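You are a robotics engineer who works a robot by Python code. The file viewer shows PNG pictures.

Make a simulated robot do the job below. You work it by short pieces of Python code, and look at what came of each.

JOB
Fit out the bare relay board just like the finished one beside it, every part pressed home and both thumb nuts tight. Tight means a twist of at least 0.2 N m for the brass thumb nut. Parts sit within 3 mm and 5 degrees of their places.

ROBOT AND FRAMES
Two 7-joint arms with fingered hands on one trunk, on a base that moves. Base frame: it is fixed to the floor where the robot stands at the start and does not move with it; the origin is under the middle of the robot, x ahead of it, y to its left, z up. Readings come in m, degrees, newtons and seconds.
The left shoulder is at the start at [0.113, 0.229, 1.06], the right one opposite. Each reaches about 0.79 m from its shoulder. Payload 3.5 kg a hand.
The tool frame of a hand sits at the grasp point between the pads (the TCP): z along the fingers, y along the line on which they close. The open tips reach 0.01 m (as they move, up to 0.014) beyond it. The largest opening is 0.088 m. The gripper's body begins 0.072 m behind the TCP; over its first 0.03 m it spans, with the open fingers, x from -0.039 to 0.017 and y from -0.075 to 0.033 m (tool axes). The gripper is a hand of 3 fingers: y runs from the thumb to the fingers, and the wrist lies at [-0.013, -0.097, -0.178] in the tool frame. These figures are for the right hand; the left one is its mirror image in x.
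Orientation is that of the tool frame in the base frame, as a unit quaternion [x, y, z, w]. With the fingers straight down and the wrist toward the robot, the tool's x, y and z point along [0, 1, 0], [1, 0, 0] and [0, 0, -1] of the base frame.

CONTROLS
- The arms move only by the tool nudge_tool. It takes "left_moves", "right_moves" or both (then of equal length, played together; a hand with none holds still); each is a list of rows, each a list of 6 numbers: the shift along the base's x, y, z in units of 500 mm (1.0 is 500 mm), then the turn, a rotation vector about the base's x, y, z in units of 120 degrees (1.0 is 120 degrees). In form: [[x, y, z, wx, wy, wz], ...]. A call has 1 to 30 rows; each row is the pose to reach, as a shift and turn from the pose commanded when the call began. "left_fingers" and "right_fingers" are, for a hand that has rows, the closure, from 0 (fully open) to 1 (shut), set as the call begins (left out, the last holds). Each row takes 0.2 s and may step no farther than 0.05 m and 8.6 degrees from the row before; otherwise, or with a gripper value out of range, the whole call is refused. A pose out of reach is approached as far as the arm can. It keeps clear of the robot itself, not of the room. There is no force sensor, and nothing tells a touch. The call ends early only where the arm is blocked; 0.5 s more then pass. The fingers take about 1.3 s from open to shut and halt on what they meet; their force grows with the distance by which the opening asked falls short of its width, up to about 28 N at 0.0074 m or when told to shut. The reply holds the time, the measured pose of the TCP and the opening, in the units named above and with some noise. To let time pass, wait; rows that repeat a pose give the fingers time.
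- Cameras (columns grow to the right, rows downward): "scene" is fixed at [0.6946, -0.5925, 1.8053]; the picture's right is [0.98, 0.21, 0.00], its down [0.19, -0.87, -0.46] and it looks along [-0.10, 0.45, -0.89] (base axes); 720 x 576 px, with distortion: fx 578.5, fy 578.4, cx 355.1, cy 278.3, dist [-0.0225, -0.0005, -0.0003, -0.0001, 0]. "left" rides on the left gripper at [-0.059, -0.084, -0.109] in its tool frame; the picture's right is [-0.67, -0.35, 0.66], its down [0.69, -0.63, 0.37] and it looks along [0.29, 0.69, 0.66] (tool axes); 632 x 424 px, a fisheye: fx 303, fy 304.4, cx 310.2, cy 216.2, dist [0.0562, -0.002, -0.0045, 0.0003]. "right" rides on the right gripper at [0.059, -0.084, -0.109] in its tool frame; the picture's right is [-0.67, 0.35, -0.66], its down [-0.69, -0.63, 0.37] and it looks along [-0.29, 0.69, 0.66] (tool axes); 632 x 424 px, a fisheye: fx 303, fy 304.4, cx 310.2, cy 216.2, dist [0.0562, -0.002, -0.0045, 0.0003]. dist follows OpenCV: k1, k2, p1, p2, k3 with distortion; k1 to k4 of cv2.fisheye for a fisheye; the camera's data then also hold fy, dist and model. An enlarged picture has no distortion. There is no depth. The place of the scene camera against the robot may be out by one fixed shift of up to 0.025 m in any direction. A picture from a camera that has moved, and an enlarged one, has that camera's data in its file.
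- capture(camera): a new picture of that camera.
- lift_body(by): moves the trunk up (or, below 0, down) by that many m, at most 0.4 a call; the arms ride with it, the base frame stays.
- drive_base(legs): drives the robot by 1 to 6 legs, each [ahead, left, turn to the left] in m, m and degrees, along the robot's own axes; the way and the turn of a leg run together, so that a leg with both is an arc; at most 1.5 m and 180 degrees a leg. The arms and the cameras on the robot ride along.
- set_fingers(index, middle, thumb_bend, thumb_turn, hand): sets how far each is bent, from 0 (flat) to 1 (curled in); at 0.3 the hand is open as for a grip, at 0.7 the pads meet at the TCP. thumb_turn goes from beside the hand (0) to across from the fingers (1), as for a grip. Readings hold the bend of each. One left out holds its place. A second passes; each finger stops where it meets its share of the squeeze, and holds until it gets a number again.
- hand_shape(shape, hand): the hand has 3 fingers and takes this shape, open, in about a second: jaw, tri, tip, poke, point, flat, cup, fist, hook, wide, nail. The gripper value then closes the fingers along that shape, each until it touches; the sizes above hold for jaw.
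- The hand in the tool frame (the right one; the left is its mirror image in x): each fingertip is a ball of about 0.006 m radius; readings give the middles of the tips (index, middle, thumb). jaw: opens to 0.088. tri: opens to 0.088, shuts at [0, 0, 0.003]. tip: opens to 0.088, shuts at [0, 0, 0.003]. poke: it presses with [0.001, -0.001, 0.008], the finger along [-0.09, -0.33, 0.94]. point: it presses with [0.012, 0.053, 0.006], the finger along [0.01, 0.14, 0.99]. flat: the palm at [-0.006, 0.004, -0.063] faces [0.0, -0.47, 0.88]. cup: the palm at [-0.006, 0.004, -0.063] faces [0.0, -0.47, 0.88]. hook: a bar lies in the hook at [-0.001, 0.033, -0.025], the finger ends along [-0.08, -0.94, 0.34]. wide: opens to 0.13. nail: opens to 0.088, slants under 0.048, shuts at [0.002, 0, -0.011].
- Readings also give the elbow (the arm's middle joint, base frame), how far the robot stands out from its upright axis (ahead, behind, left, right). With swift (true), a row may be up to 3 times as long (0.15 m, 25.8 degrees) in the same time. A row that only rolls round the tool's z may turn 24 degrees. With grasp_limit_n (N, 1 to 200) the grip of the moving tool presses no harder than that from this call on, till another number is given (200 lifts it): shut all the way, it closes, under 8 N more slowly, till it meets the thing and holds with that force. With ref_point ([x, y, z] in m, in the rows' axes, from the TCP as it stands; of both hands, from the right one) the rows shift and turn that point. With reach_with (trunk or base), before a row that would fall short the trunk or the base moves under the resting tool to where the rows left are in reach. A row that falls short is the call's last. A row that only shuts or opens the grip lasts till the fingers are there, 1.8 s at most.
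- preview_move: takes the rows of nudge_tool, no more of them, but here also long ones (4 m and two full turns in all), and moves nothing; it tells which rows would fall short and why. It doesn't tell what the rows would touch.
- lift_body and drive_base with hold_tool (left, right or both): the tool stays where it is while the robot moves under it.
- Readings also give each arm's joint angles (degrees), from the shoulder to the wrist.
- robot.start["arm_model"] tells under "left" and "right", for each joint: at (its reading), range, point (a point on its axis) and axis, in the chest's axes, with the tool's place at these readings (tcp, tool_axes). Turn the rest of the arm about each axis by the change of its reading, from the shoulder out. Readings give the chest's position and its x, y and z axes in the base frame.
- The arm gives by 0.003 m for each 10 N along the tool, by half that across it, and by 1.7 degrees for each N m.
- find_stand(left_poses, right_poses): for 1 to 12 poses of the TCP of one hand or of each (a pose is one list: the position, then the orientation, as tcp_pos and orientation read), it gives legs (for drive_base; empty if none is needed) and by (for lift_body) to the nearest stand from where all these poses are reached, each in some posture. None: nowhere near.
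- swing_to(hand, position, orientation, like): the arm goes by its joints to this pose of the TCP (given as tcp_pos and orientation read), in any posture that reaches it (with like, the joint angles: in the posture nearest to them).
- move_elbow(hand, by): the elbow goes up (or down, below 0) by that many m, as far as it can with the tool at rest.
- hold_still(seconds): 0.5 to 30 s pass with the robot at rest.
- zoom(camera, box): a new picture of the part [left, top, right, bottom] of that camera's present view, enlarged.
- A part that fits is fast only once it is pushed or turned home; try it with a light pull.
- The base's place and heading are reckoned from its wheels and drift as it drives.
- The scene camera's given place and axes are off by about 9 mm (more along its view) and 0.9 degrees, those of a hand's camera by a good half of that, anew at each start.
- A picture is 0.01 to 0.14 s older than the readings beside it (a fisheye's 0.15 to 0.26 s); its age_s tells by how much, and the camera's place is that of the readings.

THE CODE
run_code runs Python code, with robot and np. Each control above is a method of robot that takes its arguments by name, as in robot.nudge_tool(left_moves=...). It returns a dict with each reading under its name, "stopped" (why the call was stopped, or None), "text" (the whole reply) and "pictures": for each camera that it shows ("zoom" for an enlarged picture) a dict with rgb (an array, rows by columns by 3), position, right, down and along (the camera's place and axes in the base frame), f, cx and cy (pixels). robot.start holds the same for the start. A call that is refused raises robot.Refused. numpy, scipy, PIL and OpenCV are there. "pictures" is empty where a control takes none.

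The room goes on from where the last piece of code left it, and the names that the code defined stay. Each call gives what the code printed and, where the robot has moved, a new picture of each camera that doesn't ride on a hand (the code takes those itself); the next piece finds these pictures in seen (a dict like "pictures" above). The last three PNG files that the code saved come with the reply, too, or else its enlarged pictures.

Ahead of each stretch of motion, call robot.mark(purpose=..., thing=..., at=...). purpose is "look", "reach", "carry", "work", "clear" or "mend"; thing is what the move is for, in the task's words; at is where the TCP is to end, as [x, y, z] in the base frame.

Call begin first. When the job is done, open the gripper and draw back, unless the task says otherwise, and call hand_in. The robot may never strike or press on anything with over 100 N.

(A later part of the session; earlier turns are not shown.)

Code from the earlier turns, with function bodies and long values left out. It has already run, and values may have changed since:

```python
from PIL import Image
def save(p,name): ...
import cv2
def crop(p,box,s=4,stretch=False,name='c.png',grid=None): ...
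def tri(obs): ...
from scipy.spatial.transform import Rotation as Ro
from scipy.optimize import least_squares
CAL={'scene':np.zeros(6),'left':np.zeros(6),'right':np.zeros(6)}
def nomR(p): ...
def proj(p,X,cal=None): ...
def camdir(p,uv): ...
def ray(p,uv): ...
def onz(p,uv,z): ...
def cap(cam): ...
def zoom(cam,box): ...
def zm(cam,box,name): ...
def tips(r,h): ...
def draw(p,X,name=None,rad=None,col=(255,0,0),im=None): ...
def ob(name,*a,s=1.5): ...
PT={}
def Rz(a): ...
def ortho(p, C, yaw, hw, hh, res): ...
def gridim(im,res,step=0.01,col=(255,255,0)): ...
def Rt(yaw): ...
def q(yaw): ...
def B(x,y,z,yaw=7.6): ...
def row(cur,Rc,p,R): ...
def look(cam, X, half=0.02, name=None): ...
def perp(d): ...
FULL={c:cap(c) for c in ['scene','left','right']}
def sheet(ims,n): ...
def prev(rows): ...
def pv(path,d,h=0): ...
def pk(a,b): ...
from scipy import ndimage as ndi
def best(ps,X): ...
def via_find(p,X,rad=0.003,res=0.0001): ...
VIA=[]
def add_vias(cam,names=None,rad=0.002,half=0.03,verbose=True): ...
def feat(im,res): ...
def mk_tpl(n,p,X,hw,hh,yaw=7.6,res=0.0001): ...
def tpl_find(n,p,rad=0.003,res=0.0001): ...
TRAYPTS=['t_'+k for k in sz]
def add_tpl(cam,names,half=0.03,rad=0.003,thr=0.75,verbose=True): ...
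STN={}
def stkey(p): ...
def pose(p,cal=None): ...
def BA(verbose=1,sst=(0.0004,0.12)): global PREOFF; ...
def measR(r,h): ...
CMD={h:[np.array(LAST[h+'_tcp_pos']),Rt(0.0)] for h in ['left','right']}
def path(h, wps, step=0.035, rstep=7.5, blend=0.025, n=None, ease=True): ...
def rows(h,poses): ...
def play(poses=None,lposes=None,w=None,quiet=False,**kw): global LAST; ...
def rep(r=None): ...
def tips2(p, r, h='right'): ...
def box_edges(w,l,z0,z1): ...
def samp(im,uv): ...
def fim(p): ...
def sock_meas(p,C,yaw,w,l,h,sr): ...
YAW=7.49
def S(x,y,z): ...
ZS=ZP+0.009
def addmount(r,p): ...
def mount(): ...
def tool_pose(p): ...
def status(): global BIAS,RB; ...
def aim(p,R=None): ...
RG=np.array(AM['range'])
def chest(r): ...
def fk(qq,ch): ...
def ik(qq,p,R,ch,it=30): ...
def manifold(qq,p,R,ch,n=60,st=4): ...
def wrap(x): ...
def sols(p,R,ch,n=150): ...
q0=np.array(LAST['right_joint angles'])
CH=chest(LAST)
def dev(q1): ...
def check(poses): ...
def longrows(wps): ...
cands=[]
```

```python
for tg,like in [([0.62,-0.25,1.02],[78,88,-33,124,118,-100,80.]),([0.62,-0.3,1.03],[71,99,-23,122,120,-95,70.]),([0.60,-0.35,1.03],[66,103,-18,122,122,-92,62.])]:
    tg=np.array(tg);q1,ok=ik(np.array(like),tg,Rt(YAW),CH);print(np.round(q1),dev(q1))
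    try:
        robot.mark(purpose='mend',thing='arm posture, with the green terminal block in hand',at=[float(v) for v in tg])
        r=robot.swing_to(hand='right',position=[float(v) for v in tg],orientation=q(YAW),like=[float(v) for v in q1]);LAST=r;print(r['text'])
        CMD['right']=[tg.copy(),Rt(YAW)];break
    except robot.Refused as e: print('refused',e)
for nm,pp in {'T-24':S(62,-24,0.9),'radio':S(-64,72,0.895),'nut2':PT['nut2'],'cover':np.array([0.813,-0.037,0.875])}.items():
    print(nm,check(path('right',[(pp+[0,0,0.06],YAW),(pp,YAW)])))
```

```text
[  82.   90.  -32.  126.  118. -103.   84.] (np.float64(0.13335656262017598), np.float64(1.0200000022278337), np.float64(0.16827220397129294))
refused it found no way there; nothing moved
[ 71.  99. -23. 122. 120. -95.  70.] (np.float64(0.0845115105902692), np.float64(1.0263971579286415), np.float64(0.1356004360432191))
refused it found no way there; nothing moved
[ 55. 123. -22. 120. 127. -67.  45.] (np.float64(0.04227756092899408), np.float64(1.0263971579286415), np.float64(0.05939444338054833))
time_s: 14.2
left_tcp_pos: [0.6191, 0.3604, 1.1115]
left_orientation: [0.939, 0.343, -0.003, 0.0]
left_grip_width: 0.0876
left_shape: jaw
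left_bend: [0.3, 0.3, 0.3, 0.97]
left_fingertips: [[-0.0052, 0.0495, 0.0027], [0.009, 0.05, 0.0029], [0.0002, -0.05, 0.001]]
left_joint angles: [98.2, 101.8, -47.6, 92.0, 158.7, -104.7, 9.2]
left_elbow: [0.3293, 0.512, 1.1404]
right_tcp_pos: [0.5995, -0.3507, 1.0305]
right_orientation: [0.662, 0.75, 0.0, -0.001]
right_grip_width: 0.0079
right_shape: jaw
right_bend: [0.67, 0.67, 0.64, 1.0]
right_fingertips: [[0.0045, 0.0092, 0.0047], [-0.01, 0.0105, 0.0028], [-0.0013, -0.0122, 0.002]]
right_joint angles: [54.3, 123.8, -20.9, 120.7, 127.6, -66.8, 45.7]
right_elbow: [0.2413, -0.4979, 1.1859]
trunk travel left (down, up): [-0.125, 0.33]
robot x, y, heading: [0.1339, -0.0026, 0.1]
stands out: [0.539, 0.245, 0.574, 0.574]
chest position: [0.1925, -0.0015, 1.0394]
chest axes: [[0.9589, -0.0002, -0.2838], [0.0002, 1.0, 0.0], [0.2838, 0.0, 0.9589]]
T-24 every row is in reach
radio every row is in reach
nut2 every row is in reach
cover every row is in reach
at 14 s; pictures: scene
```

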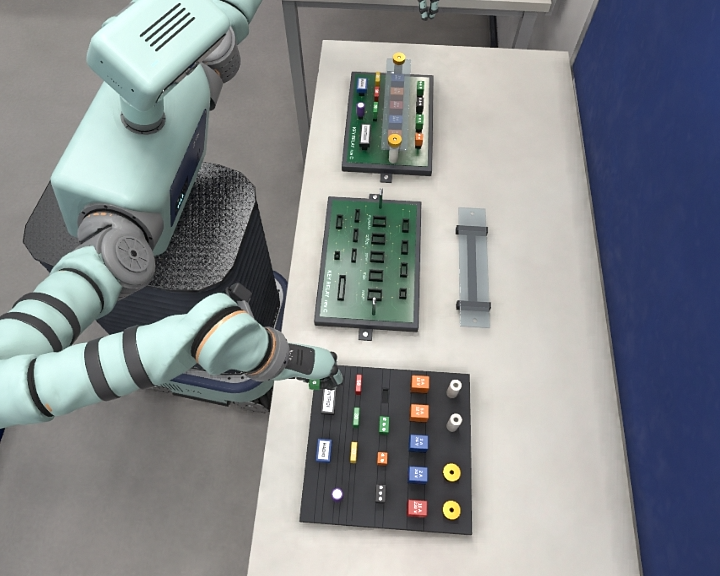

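```python
TRAYPTS.remove('t_g1')
add_tpl('right',TRAYPTS,rad=0.004,half=0.025);add_vias('right',rad=0.004,half=0.04);addmount(LAST,FULL['right'])
BA(1,sst=(0.001,0.12));R,t=status()
look('right',t-[0,0,0.012],0.035,'a');
```

```text
right {'t_ctl': ([-0.5, -1.2], 0.96), 't_radio': ([-0.8, -0.9], 0.98), 't_cap': ([-1.1, -0.7], 0.97), 't_f50': ([-0.8, -1.5], 0.96), 't_f30': ([-0.9, -1.2], 0.86), 't_ro1': ([-1.7, -1.8], 0.99), 't_ro2': ([-2.0, -1.4], 0.99), 't_rb1': ([-2.1, -1.1], 0.89)}
right 14 vias; mean [-0.2036 -2.5445] sd [0.2881 0.3359]
scene [14.7  -8.58 -5.81] [0.231 0.097 0.821] sd [1.78 1.44 1.38] [0.07 0.1  0.1 ]
left [-0.82 -1.02 -5.72] [-0.24   0.008  0.537] sd [0.88 0.83 1.03] [0.1  0.09 0.1 ]
right [ 0.93 -5.85 -7.19] [-0.073 -0.437  0.289] sd [0.63 0.67 1.03] [0.1  0.09 0.09]
pre [-0.6165  0.2274 -0.0256] median err 0.21436067253651783 bad []
left [ 0.4267 -0.0477  1.3283] [-0.55 -0.79  1.63] [-0.005  0.005 -0.04 ]
left [0.521  0.3898 1.2223] [ 0.7   0.97 -0.11] [ 0.029 -0.009  0.067]
left [ 0.562  -0.0492  1.33  ] [ 0.65 -0.48 -1.23] [ 0.032  0.017 -0.051]
right [ 0.3232 -0.3263  1.2313] [ 0.64  0.35 -0.19] [ 0.061  0.001 -0.124]
right [ 0.4593 -0.3255  1.232 ] [ 1.73 -0.68 -1.78] [ 0.087  0.171 -0.014]
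right [ 0.5108 -0.3033  1.1388] [-0.78  0.74  0.67] [ 0.046 -0.18   0.113]
right [ 0.6021 -0.0966  1.0661] [-1.17  0.54 -0.34] [-0.16   0.085  0.087]
right [ 0.6062 -0.2629  1.0394] [ 0.63 -0.55 -0.49] [ 0.029  0.026 -0.026]
right [ 0.6085 -0.2621  0.995 ] [-1.19 -0.37  2.58] [ 0.008 -0.083 -0.046]
tool [ 0.5996 -0.3506  1.031 ] bias mm [-0.37 -0.61  0.99] deg [ 0.09 -0.05 -0.33] (seen)
at 14 s; pictures: a.png
```

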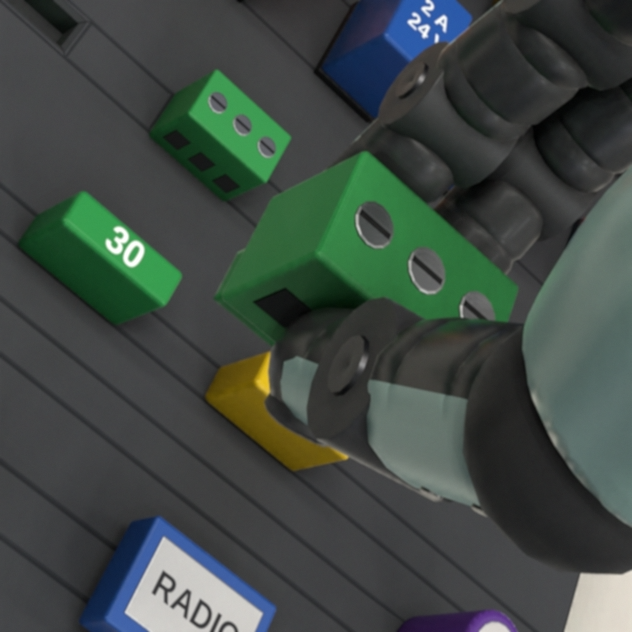

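```python
def go(poses,**kw):
    t=check(poses)
    if 'every row' not in t: raise RuntimeError(t)
    r=play(poses,**kw)
    for k in r:
        if 'out of reach' in k or 'blocked' in k: print('!!',k,r[k])
    return r
h=S(62,-24,0.919)+Rt(YAW)@np.array([0.001,0.0005,0])
robot.mark(purpose='carry',thing='green terminal block',at=[float(h[0]),float(h[1]),0.902])
hp,hR=aim(h)
go(path('right',[([hp[0]-0.005,hp[1]-0.03,0.985],hR),(hp+[0,0,0.03],hR),(hp,hR)],blend=0.03))
print(LAST['right_joint angles'],LAST['right_elbow'])
add_vias('right',rad=0.004,half=0.03);addmount(LAST,FULL['right'])
BA(1,sst=(0.001,0.12));R,t=status()
FULL['left']=cap('left');add_vias('left',rad=0.004,half=0.06)
V=[look('right',t-[0,0,0.012],0.03,'a'),look('scene',t-[0,0,0.01],0.04,'b'),look('left',t-[0,0,0.01],0.04,'c')]
```

```text
t 17.5 tcp [0.69, -0.0753, 0.9189] meas-cmd mm [-0.1 -0.3  0.9] deg [-0.08  0.1  -0.2 ] w 0.0078 tips [[0.0037, 0.0091, 0.0036], [-0.01, 0.0105, 0.0028], [-0.0007, -0.0135, 0.0016]]
[89.6, 50.2, -51.9, 113.8, 93.4, -113.9, 105.7] [0.5258, -0.3684, 1.0237]
right 13 vias; mean [-2.6324  0.227 ] sd [1.4091 1.8653]
scene [15.3  -8.69 -6.65] [0.2   0.074 0.8  ] sd [1.77 1.43 1.33] [0.07 0.09 0.1 ]
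left [-0.79 -0.7  -5.51] [-0.249  0.02   0.502] sd [0.87 0.83 1.03] [0.1  0.09 0.1 ]
right [ 1.66 -6.22 -7.33] [-0.085 -0.457  0.257] sd [0.6  0.65 1.02] [0.09 0.08 0.08]
pre [-0.6162  0.0609 -0.0236] median err 0.21154456635126034 bad []
left [ 0.4267 -0.0477  1.3283] [-0.42 -0.71  1.73] [-0.013  0.014 -0.043]
left [0.521  0.3898 1.2223] [ 0.46  1.12 -0.24] [ 0.041 -0.023  0.071]
left [ 0.562  -0.0492  1.33  ] [ 0.79 -0.46 -1.22] [ 0.018  0.007 -0.05 ]
right [ 0.3232 -0.3263  1.2313] [ 0.41  0.38 -0.77] [ 0.042  0.013 -0.118]
right [ 0.4593 -0.3255  1.232 ] [ 1.71 -0.73 -2.46] [ 0.068  0.185 -0.007]
right [ 0.5108 -0.3033  1.1388] [-0.87  0.65 -0.2 ] [ 0.031 -0.172  0.121]
right [ 0.5996 -0.0267  1.0276] [0.55 0.13 5.42] [ 0.059 -0.088 -0.035]
right [ 0.6021 -0.0966  1.0661] [-1.26  0.72 -1.5 ] [-0.174  0.1    0.094]
right [ 0.6062 -0.2629  1.0394] [ 0.59 -0.63 -1.53] [ 0.027  0.045 -0.017]
right [ 0.6085 -0.2621  0.995 ] [-1.25 -0.47  1.53] [ 0.019 -0.055 -0.046]
tool [ 0.6898 -0.0744  0.9243] bias mm [-0.27  0.61  6.29] deg [ 0.01  0.13 -0.24] (seen)
left 27 vias; mean [-0.8361 -1.9392] sd [0.0767 0.0888]
at 18 s; pictures: scene, a.png, b.png, c.png
```

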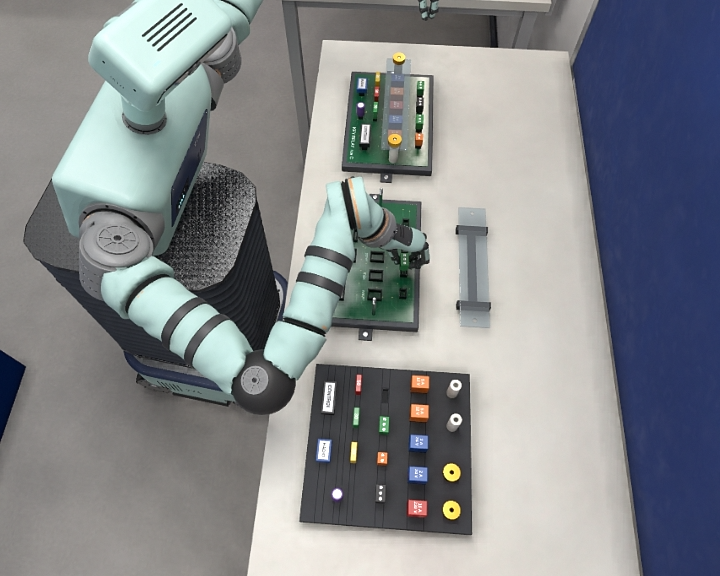

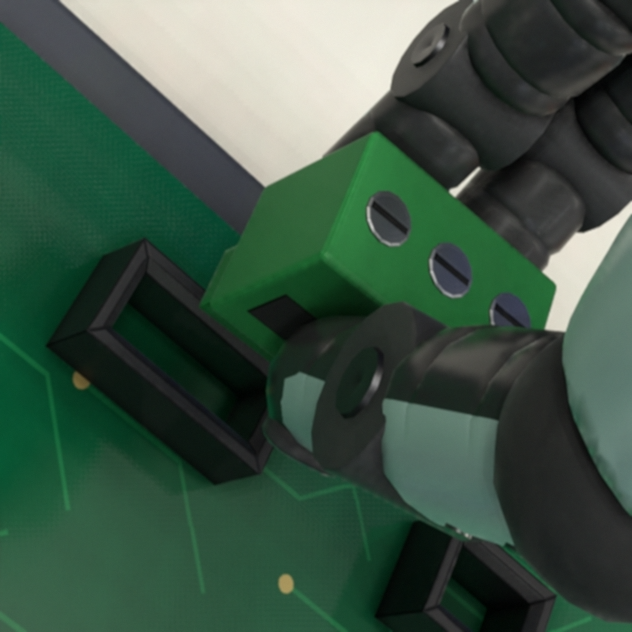

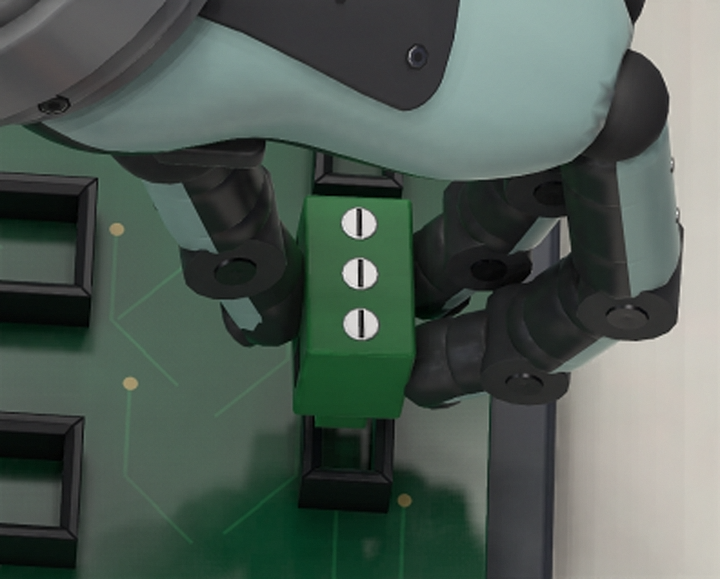

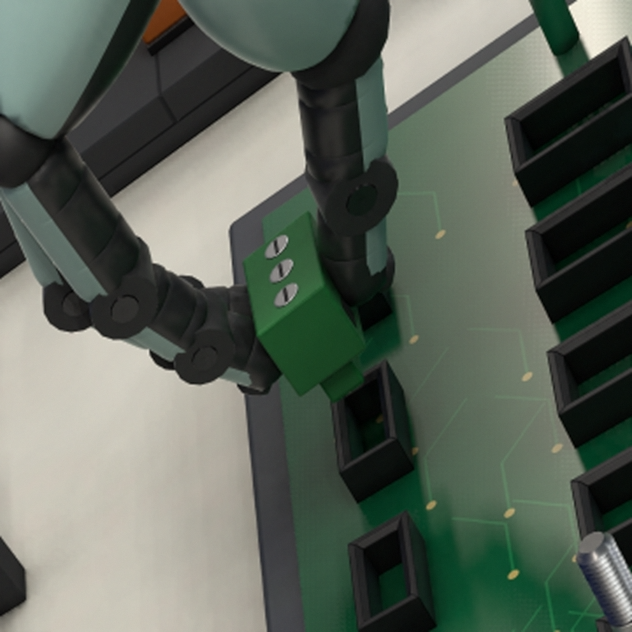

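```python
def pnp(cam,obs,init=None,prior=(0.002,0.15)):
    # obs: (pic, uv, X); fits the station's correction only
    k=stkey(obs[0][0]);p0=obs[0][0];c=CAL[cam];Rn=nomR(p0);tn=np.array(p0['position']);dR=Ro.from_rotvec(c[3:]).as_matrix()
    D=np.array([camdir(p,uv) for p,uv,X in obs]);X=np.array([o[2] for o in obs])
    def f(s):
        R=Ro.from_rotvec(s[3:]*1e-3).as_matrix()@Rn;t=tn+s[:3]*1e-3+R@c[:3];v=(X-t)@(R@dR);n=np.linalg.norm(v,axis=1)[:,None]
        return np.r_[((v/n-D)/(0.0003+0.00005/n)).ravel()]
    def g(s): return np.r_[f(s),s[:3]*1e-3/prior[0],s[3:]*1e-3/np.radians(prior[1])]
    s=least_squares(g,np.zeros(6),loss='soft_l1').x
    e=np.linalg.norm(f(s).reshape(-1,3),axis=1);ok=e<3.5
    if ok.sum()>=3 and not ok.all():
        D=D[ok];X=X[ok];s=least_squares(g,s,loss='soft_l1').x
    STN[k]=s*1e-3
    return s,e
def marks(cam,vias=True,tpls=(),rad=0.004,half=0.03,maxd=9):
    FULL[cam]=cap(cam);ps=[];out=[]
    for n in (VIA if vias else [])+list(tpls):
        uv=proj(FULL[cam],PT[n])[0];H,W=FULL[cam]['rgb'].shape[:2]
        R,t=pose(FULL[cam]);d=PT[n]-t
        if not(8<uv[0]<W-8 and 8<uv[1]<H-8) or d@R[:,2]/np.linalg.norm(d)<0.45 or np.linalg.norm(d)>maxd: continue
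        if n in VIA:
            b=best(ps,PT[n]) if ps else None
            if b is None or b[0]<60: ps.append(look(cam,PT[n],half));b=best(ps,PT[n])
            p=b[1];Y=via_find(p,PT[n],rad)
        else:
            p=look(cam,PT[n],0.03);Y,c=tpl_find(n,p,rad)
            if c<0.78: Y=None
        if Y is not None: out.append((p,proj(p,Y)[0],PT[n],n))
    return out
def locate(cam,**kw):
    m=marks(cam,**kw)
    if len(m)<3: print(cam,'too few marks',len(m));return m
    s,e=pnp(cam,[x[:3] for x in m])
    print(cam,len(m),'marks, corr mm',np.round(s[:3],2),'deg',np.round(s[3:]*0.0573,2),'err',np.round(np.median(e),2),'out',int((e>3.5).sum()),'age',FULL[cam]['age_s'])
    return m
print(V[0]['age_s'],V[0]['position'])
m=locate('right');print(FULL['right']['position']);status()
a=look('right',t-[0,0,0.012],0.03)
print(np.abs(a['rgb'].astype(float)-V[0]['rgb']).mean())
save(a,'a.png')
```

```text
0.236 [ 0.5996 -0.0267  1.0276]
right 16 marks, corr mm [ 0.82 -0.08  5.65] deg [ 0.12  0.03 -0.01] err 0.25 out 0 age 0.236
[ 0.5996 -0.0267  1.0276]
tool [ 0.6899 -0.0745  0.9243] bias mm [-0.19  0.56  6.29] deg [ 0.07  0.24 -0.21] (seen)
4.0408121027613095
at 18 s; pictures: a.png
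```

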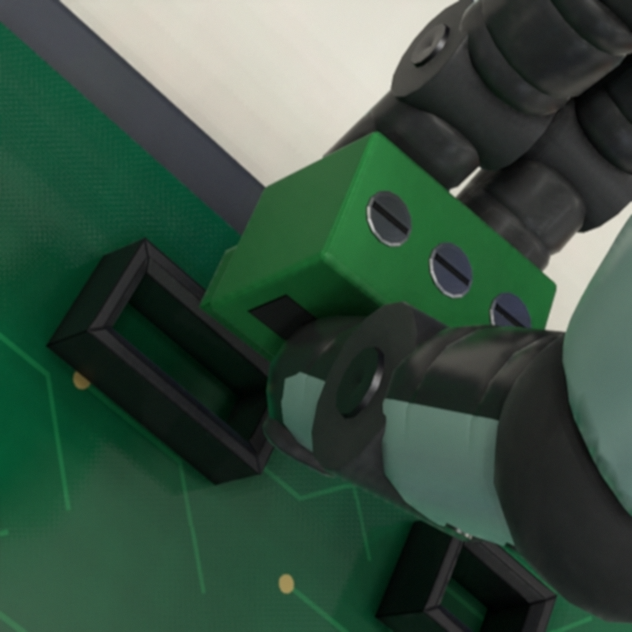

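```python
GEO={'term3':dict(w=.015,l=.025,h=.018,pw=.007,pl=.020,ph=.008),'term2':dict(w=.015,l=.0167,h=.018,pw=.007,pl=.012,ph=.008),
'fuse':dict(w=.009,l=.029,h=.021,pw=.003,pl=.020,ph=.008),'relay':dict(w=.028,l=.0205,h=.0305,pw=.020,pl=.014,ph=.008),
'radio':dict(w=.022,l=.034,h=.014,pw=.006,pl=.022,ph=.008),'ctl':dict(w=.022,l=.054,h=.014,pw=.006,pl=.042,ph=.008),'cap':dict(r=.009,h=.0255,pw=.004,pl=.008,ph=.008)}
KIND=dict(g1='term3',g2='term3',bk='term3',f50='fuse',f30='fuse',f20='fuse',ro1='relay',ro2='relay',rb1='relay',rb2='relay',rr='relay',radio='radio',ctl='ctl',cap='cap');KIND['or']='term2'
def inside_body(g,X,cam):
    # is the segment from X to the camera (part frame) cut by the body?
    t=np.linspace(0.0008,0.06,90);d=cam-X;d=d/np.linalg.norm(d,axis=1)[:,None];P=X[:,None]+t[None,:,None]*d[:,None]
    lat=(np.hypot(P[...,0],P[...,1])<g['r']+.0003) if 'r' in g else ((abs(P[...,0])<g['w']/2+.0003)&(abs(P[...,1])<g['l']/2+.0003))
    return (lat&(P[...,2]<0.0003)&(P[...,2]>-g['h']-.0003)).any(1)
def model_pts(g,cam,plug=True,ds=0.001):
    # points, tangents, inward directions, silhouette flag, tag
    out=[]
    def addbox(w,l,z0,z1,tag,bev):
        for a,b,n1,n2 in box_edges(w,l,z0,z1):
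            m=(a+b)/2;v=cam-m;v/=np.linalg.norm(v);c1=n1@v;c2=n2@v
            if c1<0.0 and c2<0.0: continue
            if min(abs(c1),abs(c2))<0.06 and c1>0 and c2>0: continue
            if tag=='plug' and a[2]==z1 and b[2]==z1: continue
            L=np.linalg.norm(b-a);n=max(2,int((L-0.002)/ds));off=-(n1+n2)*bev*0.293
            for s in np.linspace(0.0012/L,1-0.0012/L,n): out.append((a+s*(b-a)+off,(b-a)/L,-(n1+n2)/1.414,not(c1>0 and c2>0),tag))
    if 'r' in g:
        r=g['r'];az=np.arctan2(cam[1],cam[0]);dl=np.arccos(min(1,r/np.hypot(cam[0],cam[1])));bv=g.get('bev',0.0008)*0.293
        for a in np.arange(0,2*np.pi,ds/r):
            u=np.array([np.cos(a),np.sin(a),0]);T=np.array([-u[1],u[0],0]);front=np.cos(a-az)>np.cos(dl)
            if not front or g.get('rim',False): out.append((u*(r-bv)-[0,0,bv],T,-u*0.7-[0,0,.7],not front,'body'))
            if np.cos(a-az)>np.cos(dl)+0.1: out.append((u*(r-bv)+[0,0,-g['h']+bv],T,-u*.7+[0,0,.7],True,'body'))
        for a in(az+dl,az-dl):
            u=np.array([np.cos(a),np.sin(a),0])
            for z in np.arange(0.0015,g['h']-0.001,ds): out.append((u*r-[0,0,z],np.array([0,0,1.]),-u,True,'body'))
    else: addbox(g['w'],g['l'],-g['h'],0,'body',g.get('bev',0.0006))
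    for (cx,cy,r) in g.get('circ',[]):
        for a in np.arange(0,2*np.pi,ds/r):
            u=np.array([np.cos(a),np.sin(a),0]);out.append((u*r+[cx,cy,0.0001],np.array([-u[1],u[0],0]),-u,False,'mark'))
    if 'rect' in g:
        for a,b,n1,n2 in box_edges(*g['rect'],0.0001,0.0002):
            if n2[2]==1:
                L=np.linalg.norm(b-a)
                for s in np.linspace(0.001/L,1-0.001/L,int(L/ds)): out.append((a+s*(b-a),(b-a)/L,-n1,False,'mark'))
    if plug and 'pw' in g:
        n0=len(out);addbox(g['pw'],g['pl'],-g['h']-g['ph'],-g['h'],'plug',0)
        if len(out)>n0:
            hid=inside_body(g,np.array([o[0] for o in out[n0:]]),cam);out=out[:n0]+[o for o,hh in zip(out[n0:],hid) if not hh]
    return out
GEO['term3']['circ']=[(0,y,.0025) for y in(-.008,0,.008)];GEO['term2']['circ']=[(0,y,.0025) for y in(-.004,.004)]
GEO['radio']['rect']=(.016,.028);GEO['ctl']['rect']=(.016,.048);GEO['cap']['circ']=[(0,0,.0066)]
def lim(p):
    if '_l' not in p: p['_l']=np.sqrt(fim(p)+4)*16
    return p['_l']
def edge_meas(p,g,C,R,sr,plug,colf=None,thr=2.0):
    Rc,t=pose(p);M=model_pts(g,(t-C)@R,plug);X=np.array([m[0] for m in M]);T=np.array([m[1] for m in M]);I=np.array([m[2] for m in M]);sil=np.array([m[3] for m in M]);tag=np.array([m[4] for m in M])
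    W=C+X@R.T;uv=proj(p,W);d=proj(p,W+T@R.T*1e-4)-uv;ln=np.linalg.norm(d,axis=1);d/=ln[:,None];n=np.stack([-d[:,1],d[:,0]],1)
    n*=np.where(((proj(p,W+I@R.T*1e-4)-uv)*n).sum(1)>0,-1,1)[:,None]
    k=p['f']/((C-t)@Rc[:,2]);o=np.arange(-sr*k,sr*k+.01,0.5);Hh,Ww=p['rgb'].shape[:2]
    pr=np.mean([samp(lim(p),uv[:,None]+o[None,:,None]*n[:,None]+a*k*d[:,None]) for a in(-.0003,0,.0003)],0)
    gr=np.linalg.norm(ndi.gaussian_filter1d(pr,2,axis=1,order=1,mode='nearest'),axis=2)*2
    sc=np.minimum(gr,12)**0.5*np.exp(-0.5*(o/(sr*k*0.8))**2)[None]*((gr>=np.roll(gr,1,1))&(gr>=np.roll(gr,-1,1)));sc[:,[0,-1]]=0
    j=sc.argmax(1);ii=np.arange(len(j));j=np.clip(j,1,len(o)-2);a,b,c=gr[ii,j-1],gr[ii,j],gr[ii,j+1]
    off=o[j]+0.5*np.clip(0.5*(a-c)/(a-2*b+c-1e-9),-1,1);m=uv+off[:,None]*n
    ok=(b>thr)&(sc.max(1)>0)&(uv.min(1)>5)&(uv[:,0]<Ww-5)&(uv[:,1]<Hh-5)&(ln>0.25*k*1e-4)
    if colf is not None:
        ci=colf(samp(fim(p),m-n*k*0.0005));co=colf(samp(fim(p),m+n*k*0.0005))
        ok&=np.where(tag=='mark',np.abs(samp(fim(p),m-n*k*0.0004).mean(1)-samp(fim(p),m+n*k*0.0004).mean(1))>12,np.where(sil,ci,ci&co))
    return dict(p=p,X=X[ok],m=m[ok],n=n[ok],k=k,tag=tag[ok],all=X)
def hue(lo,hi,smin):
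    def f(c):
        h=cv2.cvtColor(np.clip(c,0,255).astype(np.float32)[None]/255,cv2.COLOR_RGB2HSV)[0]
        return (((h[:,0]-lo)%360)<=((hi-lo)%360))&(h[:,1]>smin)
    return f
COL=dict(g1=hue(95,160,.3),g2=hue(95,160,.3),f30=hue(95,160,.3),f50=hue(340,15,.3),rr=hue(340,15,.3),f20=hue(35,65,.35),ro1=hue(10,40,.35),ro2=hue(10,40,.35),rb1=hue(200,245,.3),rb2=hue(200,245,.3),radio=hue(200,245,.3),cap=hue(250,300,.25),bk=None,ctl=None);COL['or']=hue(10,40,.35)
def fit_part(g,pics,C,R,colf=None,srs=(0.002,0.0012,0.0007,0.0005,0.0004),plug=False,rays=(),rp=5.,pp=0.003,name='a.png',verbose=True):
    C0=C.copy();R0_=R.copy()
    for sr in srs:
        Ms=[edge_meas(p,g,C,R,sr,plug,colf) for p in pics]
        def f(x):
            Cn=C+x[:3]*1e-3;Rn=Ro.from_rotvec(x[3:]*1e-2).as_matrix()@R;res=[((proj(M['p'],Cn+M['X']@Rn.T)-M['m'])*M['n']).sum(1)/M['k']*1e3 for M in Ms if len(M['X'])]
            for o,d in rays: res.append(np.tile(np.cross(Cn-o,d)*1e3,6))
            res+=[(Cn-C0)/pp*0.15,np.degrees(Ro.from_matrix(Rn@R0_.T).as_rotvec())/rp*0.15]
            return np.concatenate(res)
        s=least_squares(f,np.zeros(6),loss='cauchy',f_scale=max(0.1,sr*1e3*0.2));x=s.x;C=C+x[:3]*1e-3;R=Ro.from_rotvec(x[3:]*1e-2).as_matrix()@R
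    ims=[]
    for M in Ms:
        p=M['p'];im=np.ascontiguousarray((np.clip(np.asarray(p['rgb'])/255.,0,1)**0.7*255).astype(np.uint8));Rc,t=pose(p)
        A=proj(p,C+np.array([m[0] for m in model_pts(g,(t-C)@R,True,0.0007)])@R.T)
        lo=np.maximum(A.min(0)-0.008*M['k'],0).astype(int);hi=(A.max(0)+0.008*M['k']).astype(int);im=im[lo[1]:hi[1],lo[0]:hi[0]];z=430/max(im.shape[:2]);im=cv2.resize(im,None,fx=z,fy=z,interpolation=cv2.INTER_CUBIC)
        for u in (A-lo+0.5)*z-0.5: cv2.circle(im,(int(u[0]*16),int(u[1]*16)),14,(255,0,255),-1,cv2.LINE_AA,4)
        ims.append(im)
    if name: Image.fromarray(sheet(ims,len(ims))).save(name)
    if verbose: print('fit',C,'rot',np.round(np.degrees(Ro.from_matrix(Rz(-YAW)@R).as_rotvec()),2),'n',[len(M['X']) for M in Ms],'med',np.round(np.median(abs(s.fun)),3))
    return C,R
locate('left',half=0.06)
R,t=status()
C0=t+R@np.array([-0.001,-0.0005,-0.0045]);
for p in V: C,Rp=fit_part(GEO['term3'],[p],C0 if p is not V[1] else C0-[0,0,0.004],Rz(YAW),COL['g1'],name=p['cam']+'.png')
```

```text
left 27 marks, corr mm [ 0.1   1.28 -0.17] deg [ 0.03 -0.06  0.06] err 0.11 out 0 age 0.179
tool [ 0.6899 -0.0745  0.9243] bias mm [-0.19  0.56  6.29] deg [ 0.07  0.24 -0.21] (seen)
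fit [ 0.6892 -0.0756  0.9303] rot [-1.83  2.9   1.56] n [124] med 0.051
fit [ 0.6897 -0.0747  0.9203] rot [11.62 -0.26  0.47] n [133] med 0.128
fit [ 0.6892 -0.0743  0.9274] rot [-1.12  2.86  3.02] n [177] med 0.059
at 18 s; pictures: right.png, scene.png, left.png
```

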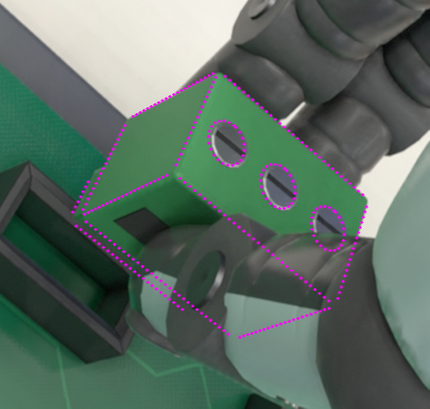

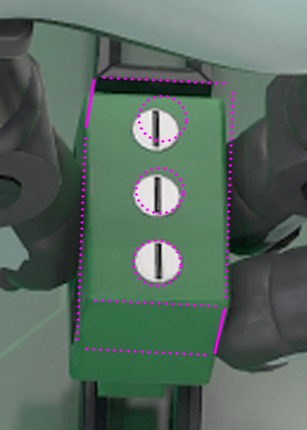

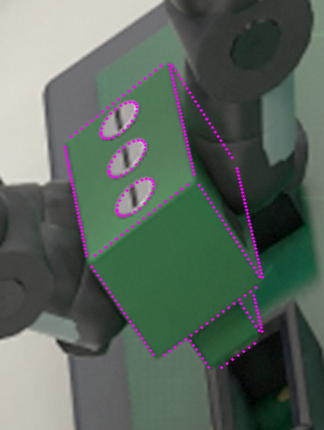

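```python
def settle(poses):
    # end softly, so that the hand camera's (older) picture shows the end pose
    return poses+[poses[-1]]
def tool_for(Cd,Rd,hand):
    Rh,ch=hand;Rtool=Rd@Rh.T;return Cd-Rtool@ch,Rtool
C,Rp=fit_part(GEO['term3'],[V[0]],C0,Rz(YAW),COL['g1'],name=None)
Rp=Rz(YAW)@Ro.from_rotvec(np.radians([-1.5,2.9,2.0])).as_matrix()
HAND=(R.T@Rp,R.T@(C-t));print(HAND[1])
BIAS=np.array([-0.0002,0.0005,0.0009])
g=GEO['term3'];Cd=S(62,-24,ZS+g['h']+g['ph']+0.003)
tp_,tR=tool_for(Cd,Rz(YAW),HAND)
go(settle(path('right',[aim(tp_,tR)],step=0.008)))
def views(C,half=0.028,cams=('right','scene','left')):
    return [look(c,C,half if c=='right' else half*1.3) for c in cams]
def measure(k,Cg,Rg,cams=('right','scene','left'),**kw):
    global HAND,V
    g=GEO[KIND[k]]
    locate('right')
    if 'left' in cams: locate('left',half=0.06)
    R,t=status()
    if HAND is not None and Cg is None: Cg=t+R@HAND[1];Rg=R@HAND[0]
    V=views(Cg-[0,0,g['h']/2],max(0.028,g.get('l',0)*0.75),cams)
    C,Rp=fit_part(g,V,Cg,Rg,COL[k],**kw)
    HAND=(R.T@Rp,R.T@(C-t));return C,Rp
def err(k,C,Rp,sx,sy):
    g=GEO[KIND[k]];tip=C+Rp@[0,0,-g['h']-g.get('ph',0)];e=Rz(-YAW)@(tip-S(sx,sy,ZS))
    print('plug tip from socket mouth mm',np.round(e*1000,2),' top above home',round((C[2]-ZS-g['h'])*1000,2),' top xy',np.round((Rz(-YAW)@(C-S(sx,sy,ZS)))[:2]*1000,2));return e
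C,Rp=measure('g1',None,None);err('g1',C,Rp,62,-24);
```

```text
fit [ 0.6892 -0.0756  0.9303] rot [-1.83  2.9   1.56] n [124] med 0.051
[-0.001  -0.0008 -0.006 ]
t 18.2 tcp [0.6903, -0.076, 0.9108] meas-cmd mm [-0.2 -0.1  0.4] deg [-0.15  0.14 -0.15] w 0.0078 tips [[0.0037, 0.0091, 0.0036], [-0.01, 0.0105, 0.0028], [-0.0007, -0.0135, 0.0016]]
right 15 marks, corr mm [-0.59  0.94  2.03] deg [-0.59  0.75  1.25] err 0.42 out 0 age 0.238
left 27 marks, corr mm [-0.1   1.67 -0.51] deg [-0.03 -0.09  0.09] err 0.27 out 0 age 0.181
tool [ 0.6897 -0.0754  0.9122] bias mm [-0.75  0.51  1.76] deg [-0.7   0.89  1.1 ] (seen)
fit [ 0.6893 -0.0772  0.9166] rot [0.46 0.21 1.8 ] n [102, 105, 179] med 0.092
plug tip from socket mouth mm [-0.22 -0.26  2.33]  top above home 10.33  top xy [-0.12 -0.47]
at 18 s; pictures: scene, a.png
```

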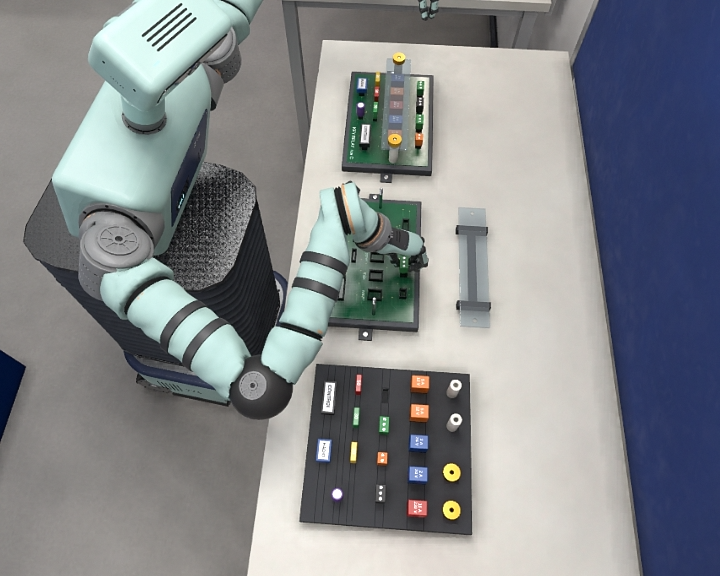

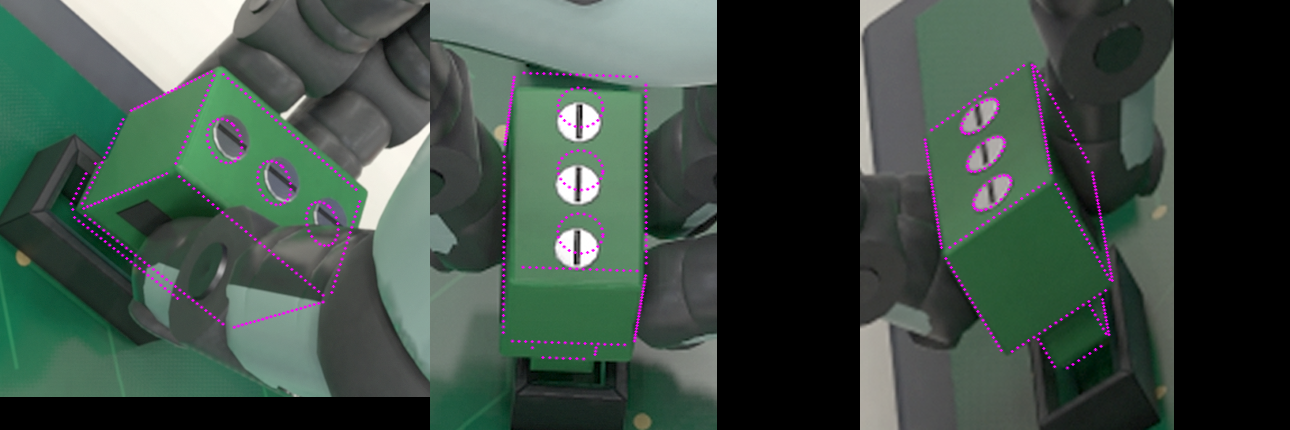

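```python
def settle(poses): return poses+[poses[-1]]*2
LAST=robot.hold_still(seconds=0.5);rep()
C,Rp=measure('g1',None,None);err('g1',C,Rp,62,-24);
```

```text
t 18.7 tcp [0.6903, -0.076, 0.9108] meas-cmd mm [-0.2 -0.1  0.4] deg [-0.15  0.14 -0.15] w 0.0078 tips [[0.0037, 0.0091, 0.0036], [-0.01, 0.0105, 0.0028], [-0.0007, -0.0135, 0.0016]]
right 15 marks, corr mm [-1.17  1.03 -2.17] deg [0.11 0.03 0.07] err 0.14 out 0 age 0.214
left 27 marks, corr mm [ 0.04  1.42 -0.2 ] deg [ 0.02 -0.07  0.06] err 0.11 out 0 age 0.19
tool [ 0.6895 -0.076   0.9086] bias mm [-0.92 -0.11 -1.8 ] deg [ 0.01  0.2  -0.08] (seen)
fit [ 0.6892 -0.0778  0.914 ] rot [ 0.68 -0.05  1.67] n [131, 163, 182] med 0.087
plug tip from socket mouth mm [-0.23 -0.79 -0.26]  top above home 7.74  top xy [-0.25 -1.1 ]
at 19 s; pictures: scene, a.png
```

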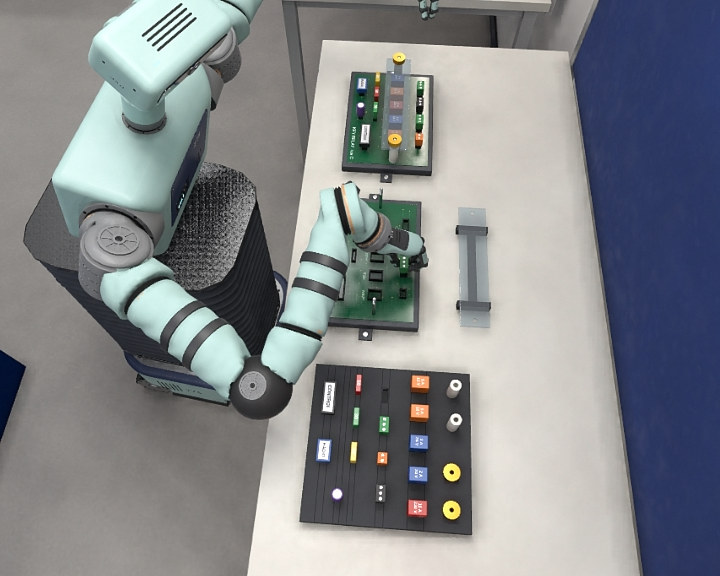

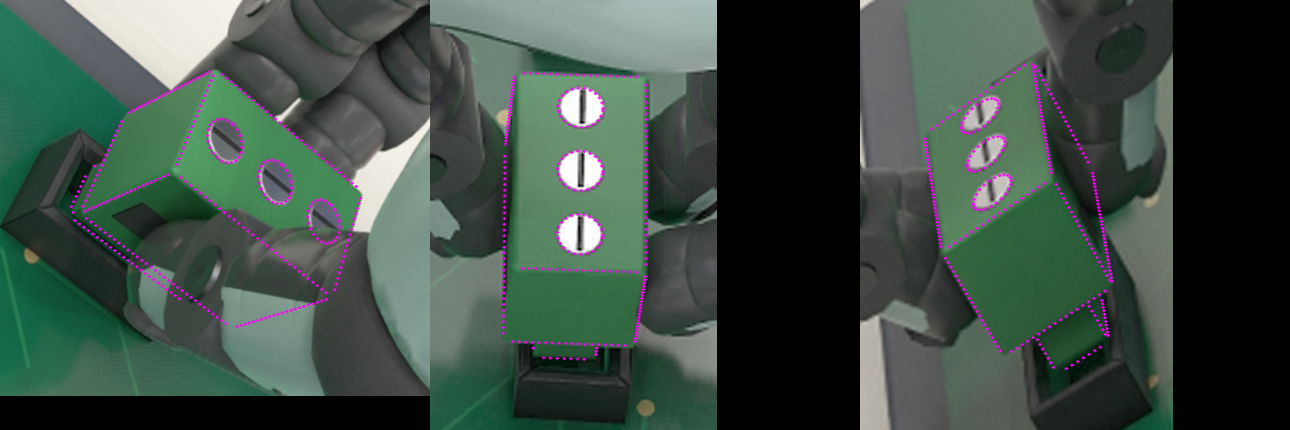

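```python
ims=[gridim(ortho(p,C,YAW,0.014,0.02,0.00006),0.00006,0.0025) for p in V]
Image.fromarray(sheet(ims,3)).save('a.png')
for p in V: fit_part(GEO['term3'],[p],C,Rp,COL['g1'],srs=(0.0007,0.0005,0.0004,0.0004),name=None)
fit_part(GEO['term3'],V,C,Rp,COL['g1'],srs=(0.0007,0.0005,0.0004,0.0004,0.0004,0.0004),name=None);
```

```text
fit [ 0.6885 -0.0776  0.9148] rot [ 0.84 -0.31  1.86] n [128] med 0.057
fit [ 0.6895 -0.0825  0.9225] rot [0.22 0.1  1.07] n [164] med 0.067
fit [ 0.689  -0.0775  0.9143] rot [-0.92 -0.05  1.09] n [175] med 0.059
fit [ 0.6892 -0.0778  0.914 ] rot [ 0.68 -0.03  1.66] n [131, 163, 182] med 0.087
at 19 s; pictures: a.png
```

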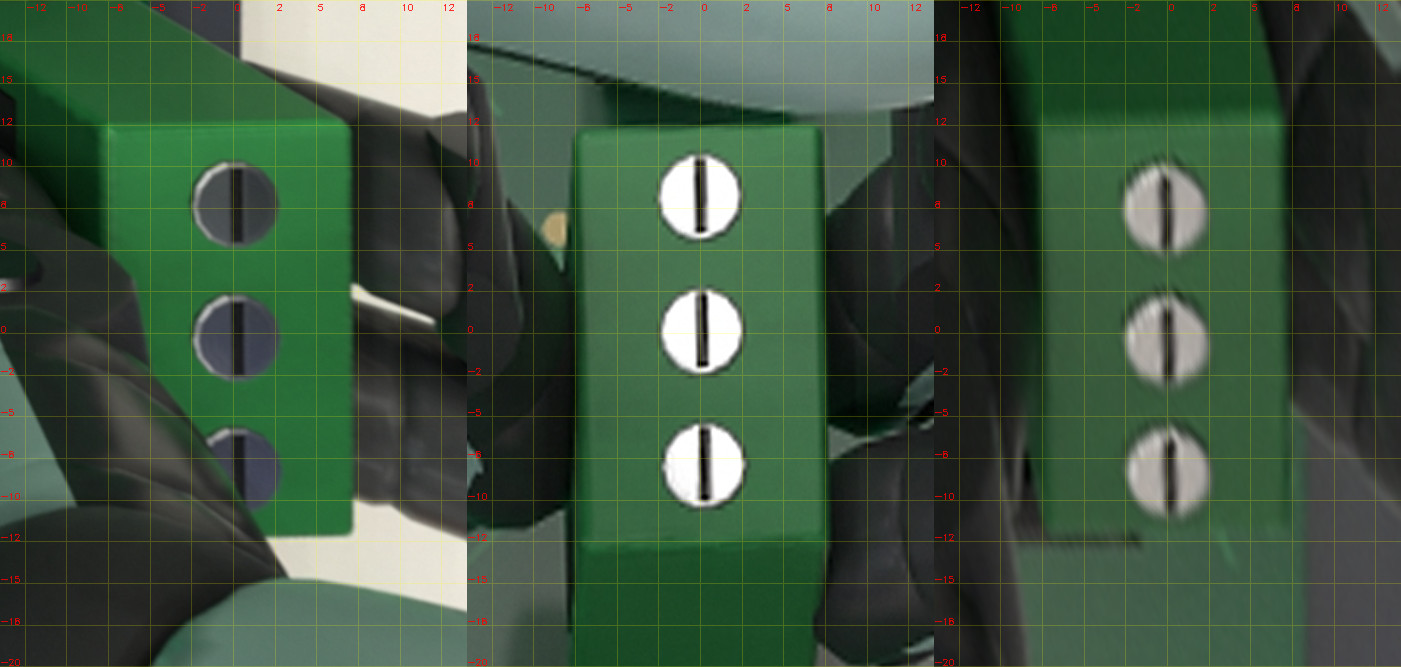

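```python
_mp=model_pts
def model_pts(g,cam,plug=True,ds=0.001):
    out=_mp(g,cam,plug,ds);dz=np.array([0,0,g.get('mz',0.)])
    return [(o[0]+dz,)+o[1:] if o[4]=='mark' else o for o in out]
GEO['term3']['mz']=GEO['term2']['mz']=0.0004
C,Rp=fit_part(GEO['term3'],V,C,Rp,COL['g1'],srs=(0.0007,0.0005,0.0004,0.0004),name=None)
R,t=status();HAND=(R.T@Rp,R.T@(C-t))
def at_height(k,sx,sy,dz):
    g=GEO[KIND[k]];return aim(*tool_for(S(sx,sy,ZS+g['h']+dz),Rz(YAW),HAND))
robot.mark(purpose='work',thing='green terminal block',at=[float(v) for v in at_height('g1',62,-24,0)[0]])
go(settle([at_height('g1',62,-24,d) for d in(0.0075,0.005,0.002,-0.001,-0.003)]))
Ch=S(62,-24,ZS+0.018+0.001)
H0=HAND
C,Rp=measure('g1',Ch,Rz(YAW));err('g1',C,Rp,62,-24);print(H0[1],HAND[1])
```

```text
fit [ 0.6892 -0.0779  0.9138] rot [ 0.34 -0.14  1.64] n [130, 163, 180] med 0.088
tool [ 0.6895 -0.076   0.9086] bias mm [-0.92 -0.11 -1.8 ] deg [ 0.01  0.2  -0.08] (seen)
t 20.6 tcp [0.6919, -0.0761, 0.903] meas-cmd mm [ 1.3 -1.3  3.2] deg [-0.32 -0.2  -0.07] w 0.0085 tips [[0.0096, 0.0082, 0.0028], [-0.01, 0.0105, 0.0028], [0.0005, -0.0133, 0.0013]]
right 13 marks, corr mm [-1.46  0.32 -2.39] deg [-0.03 -0.    0.12] err 0.24 out 0 age 0.217
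left 26 marks, corr mm [-0.04  1.78 -0.03] deg [ 0.02 -0.07  0.09] err 0.12 out 0 age 0.193
tool [ 0.6902 -0.075   0.9019] bias mm [-0.39 -0.19  2.07] deg [-0.22 -0.08  0.02] (seen)
fit [ 0.6885 -0.0757  0.9086] rot [-4.13 -4.53  0.65] n [142, 157, 180] med 0.091
plug tip from socket mouth mm [ 1.35 -0.77 -5.54]  top above home 2.31  top xy [-0.71  1.09]
[-0.0016 -0.0002 -0.0053] [-0.0005 -0.0014 -0.0068]
at 21 s; pictures: scene, a.png
```

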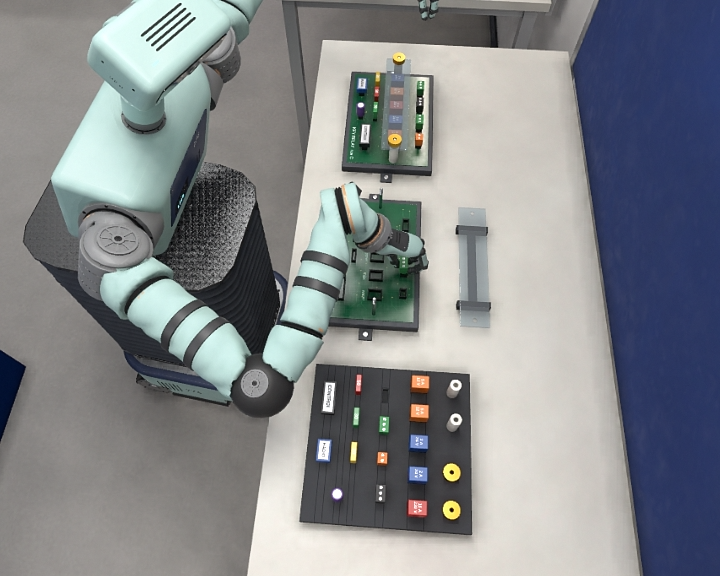

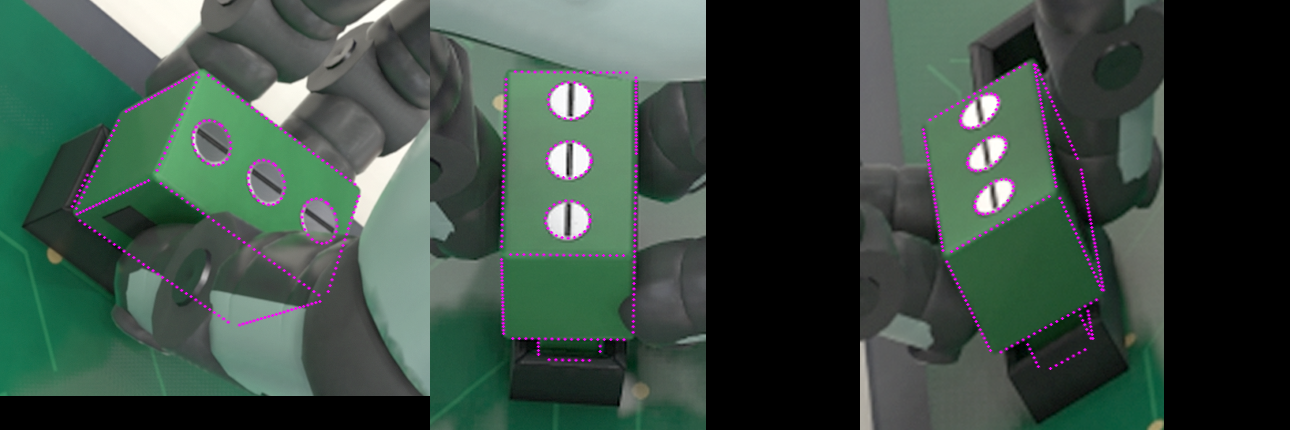

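```python
c,Rc=CMD['right']
go(settle([(c+[0.0003,0,-0.0015],Rc),(c+[0.0005,0,-0.003],Rc)]))
C,Rp=measure('g1',C-[0,0,0.001],Rz(YAW)@Ro.from_rotvec(np.radians([-2,-2,0])).as_matrix());err('g1',C,Rp,62,-24);print(HAND[1])
save(V[0],'b.png');save(V[2],'c.png')
```

```text
t 21.5 tcp [0.6919, -0.0755, 0.9015] meas-cmd mm [ 0.8 -0.7  4.7] deg [-0.23 -0.27 -0.23] w 0.0081 tips [[0.0096, 0.0082, 0.0028], [-0.01, 0.0105, 0.0028], [0.0005, -0.0133, 0.0013]]
right 13 marks, corr mm [-1.01 -0.03 -0.73] deg [ 0.11 -0.04  0.07] err 0.23 out 0 age 0.231
left 26 marks, corr mm [-0.33  0.97  0.16] deg [ 0.04 -0.09  0.06] err 0.13 out 0 age 0.174
tool [ 0.6909 -0.0758  0.9007] bias mm [-0.14 -0.95  3.82] deg [-0.16 -0.04 -0.12] (seen)
fit [ 0.6891 -0.076   0.9075] rot [-3.6  -2.59  1.48] n [135, 154, 182] med 0.092
plug tip from socket mouth mm [ 1.11 -0.92 -6.69]  top above home 1.23  top xy [-0.09  0.69]
[-0.     -0.0015 -0.0069]
at 22 s; pictures: scene, a.png, b.png, c.png
```

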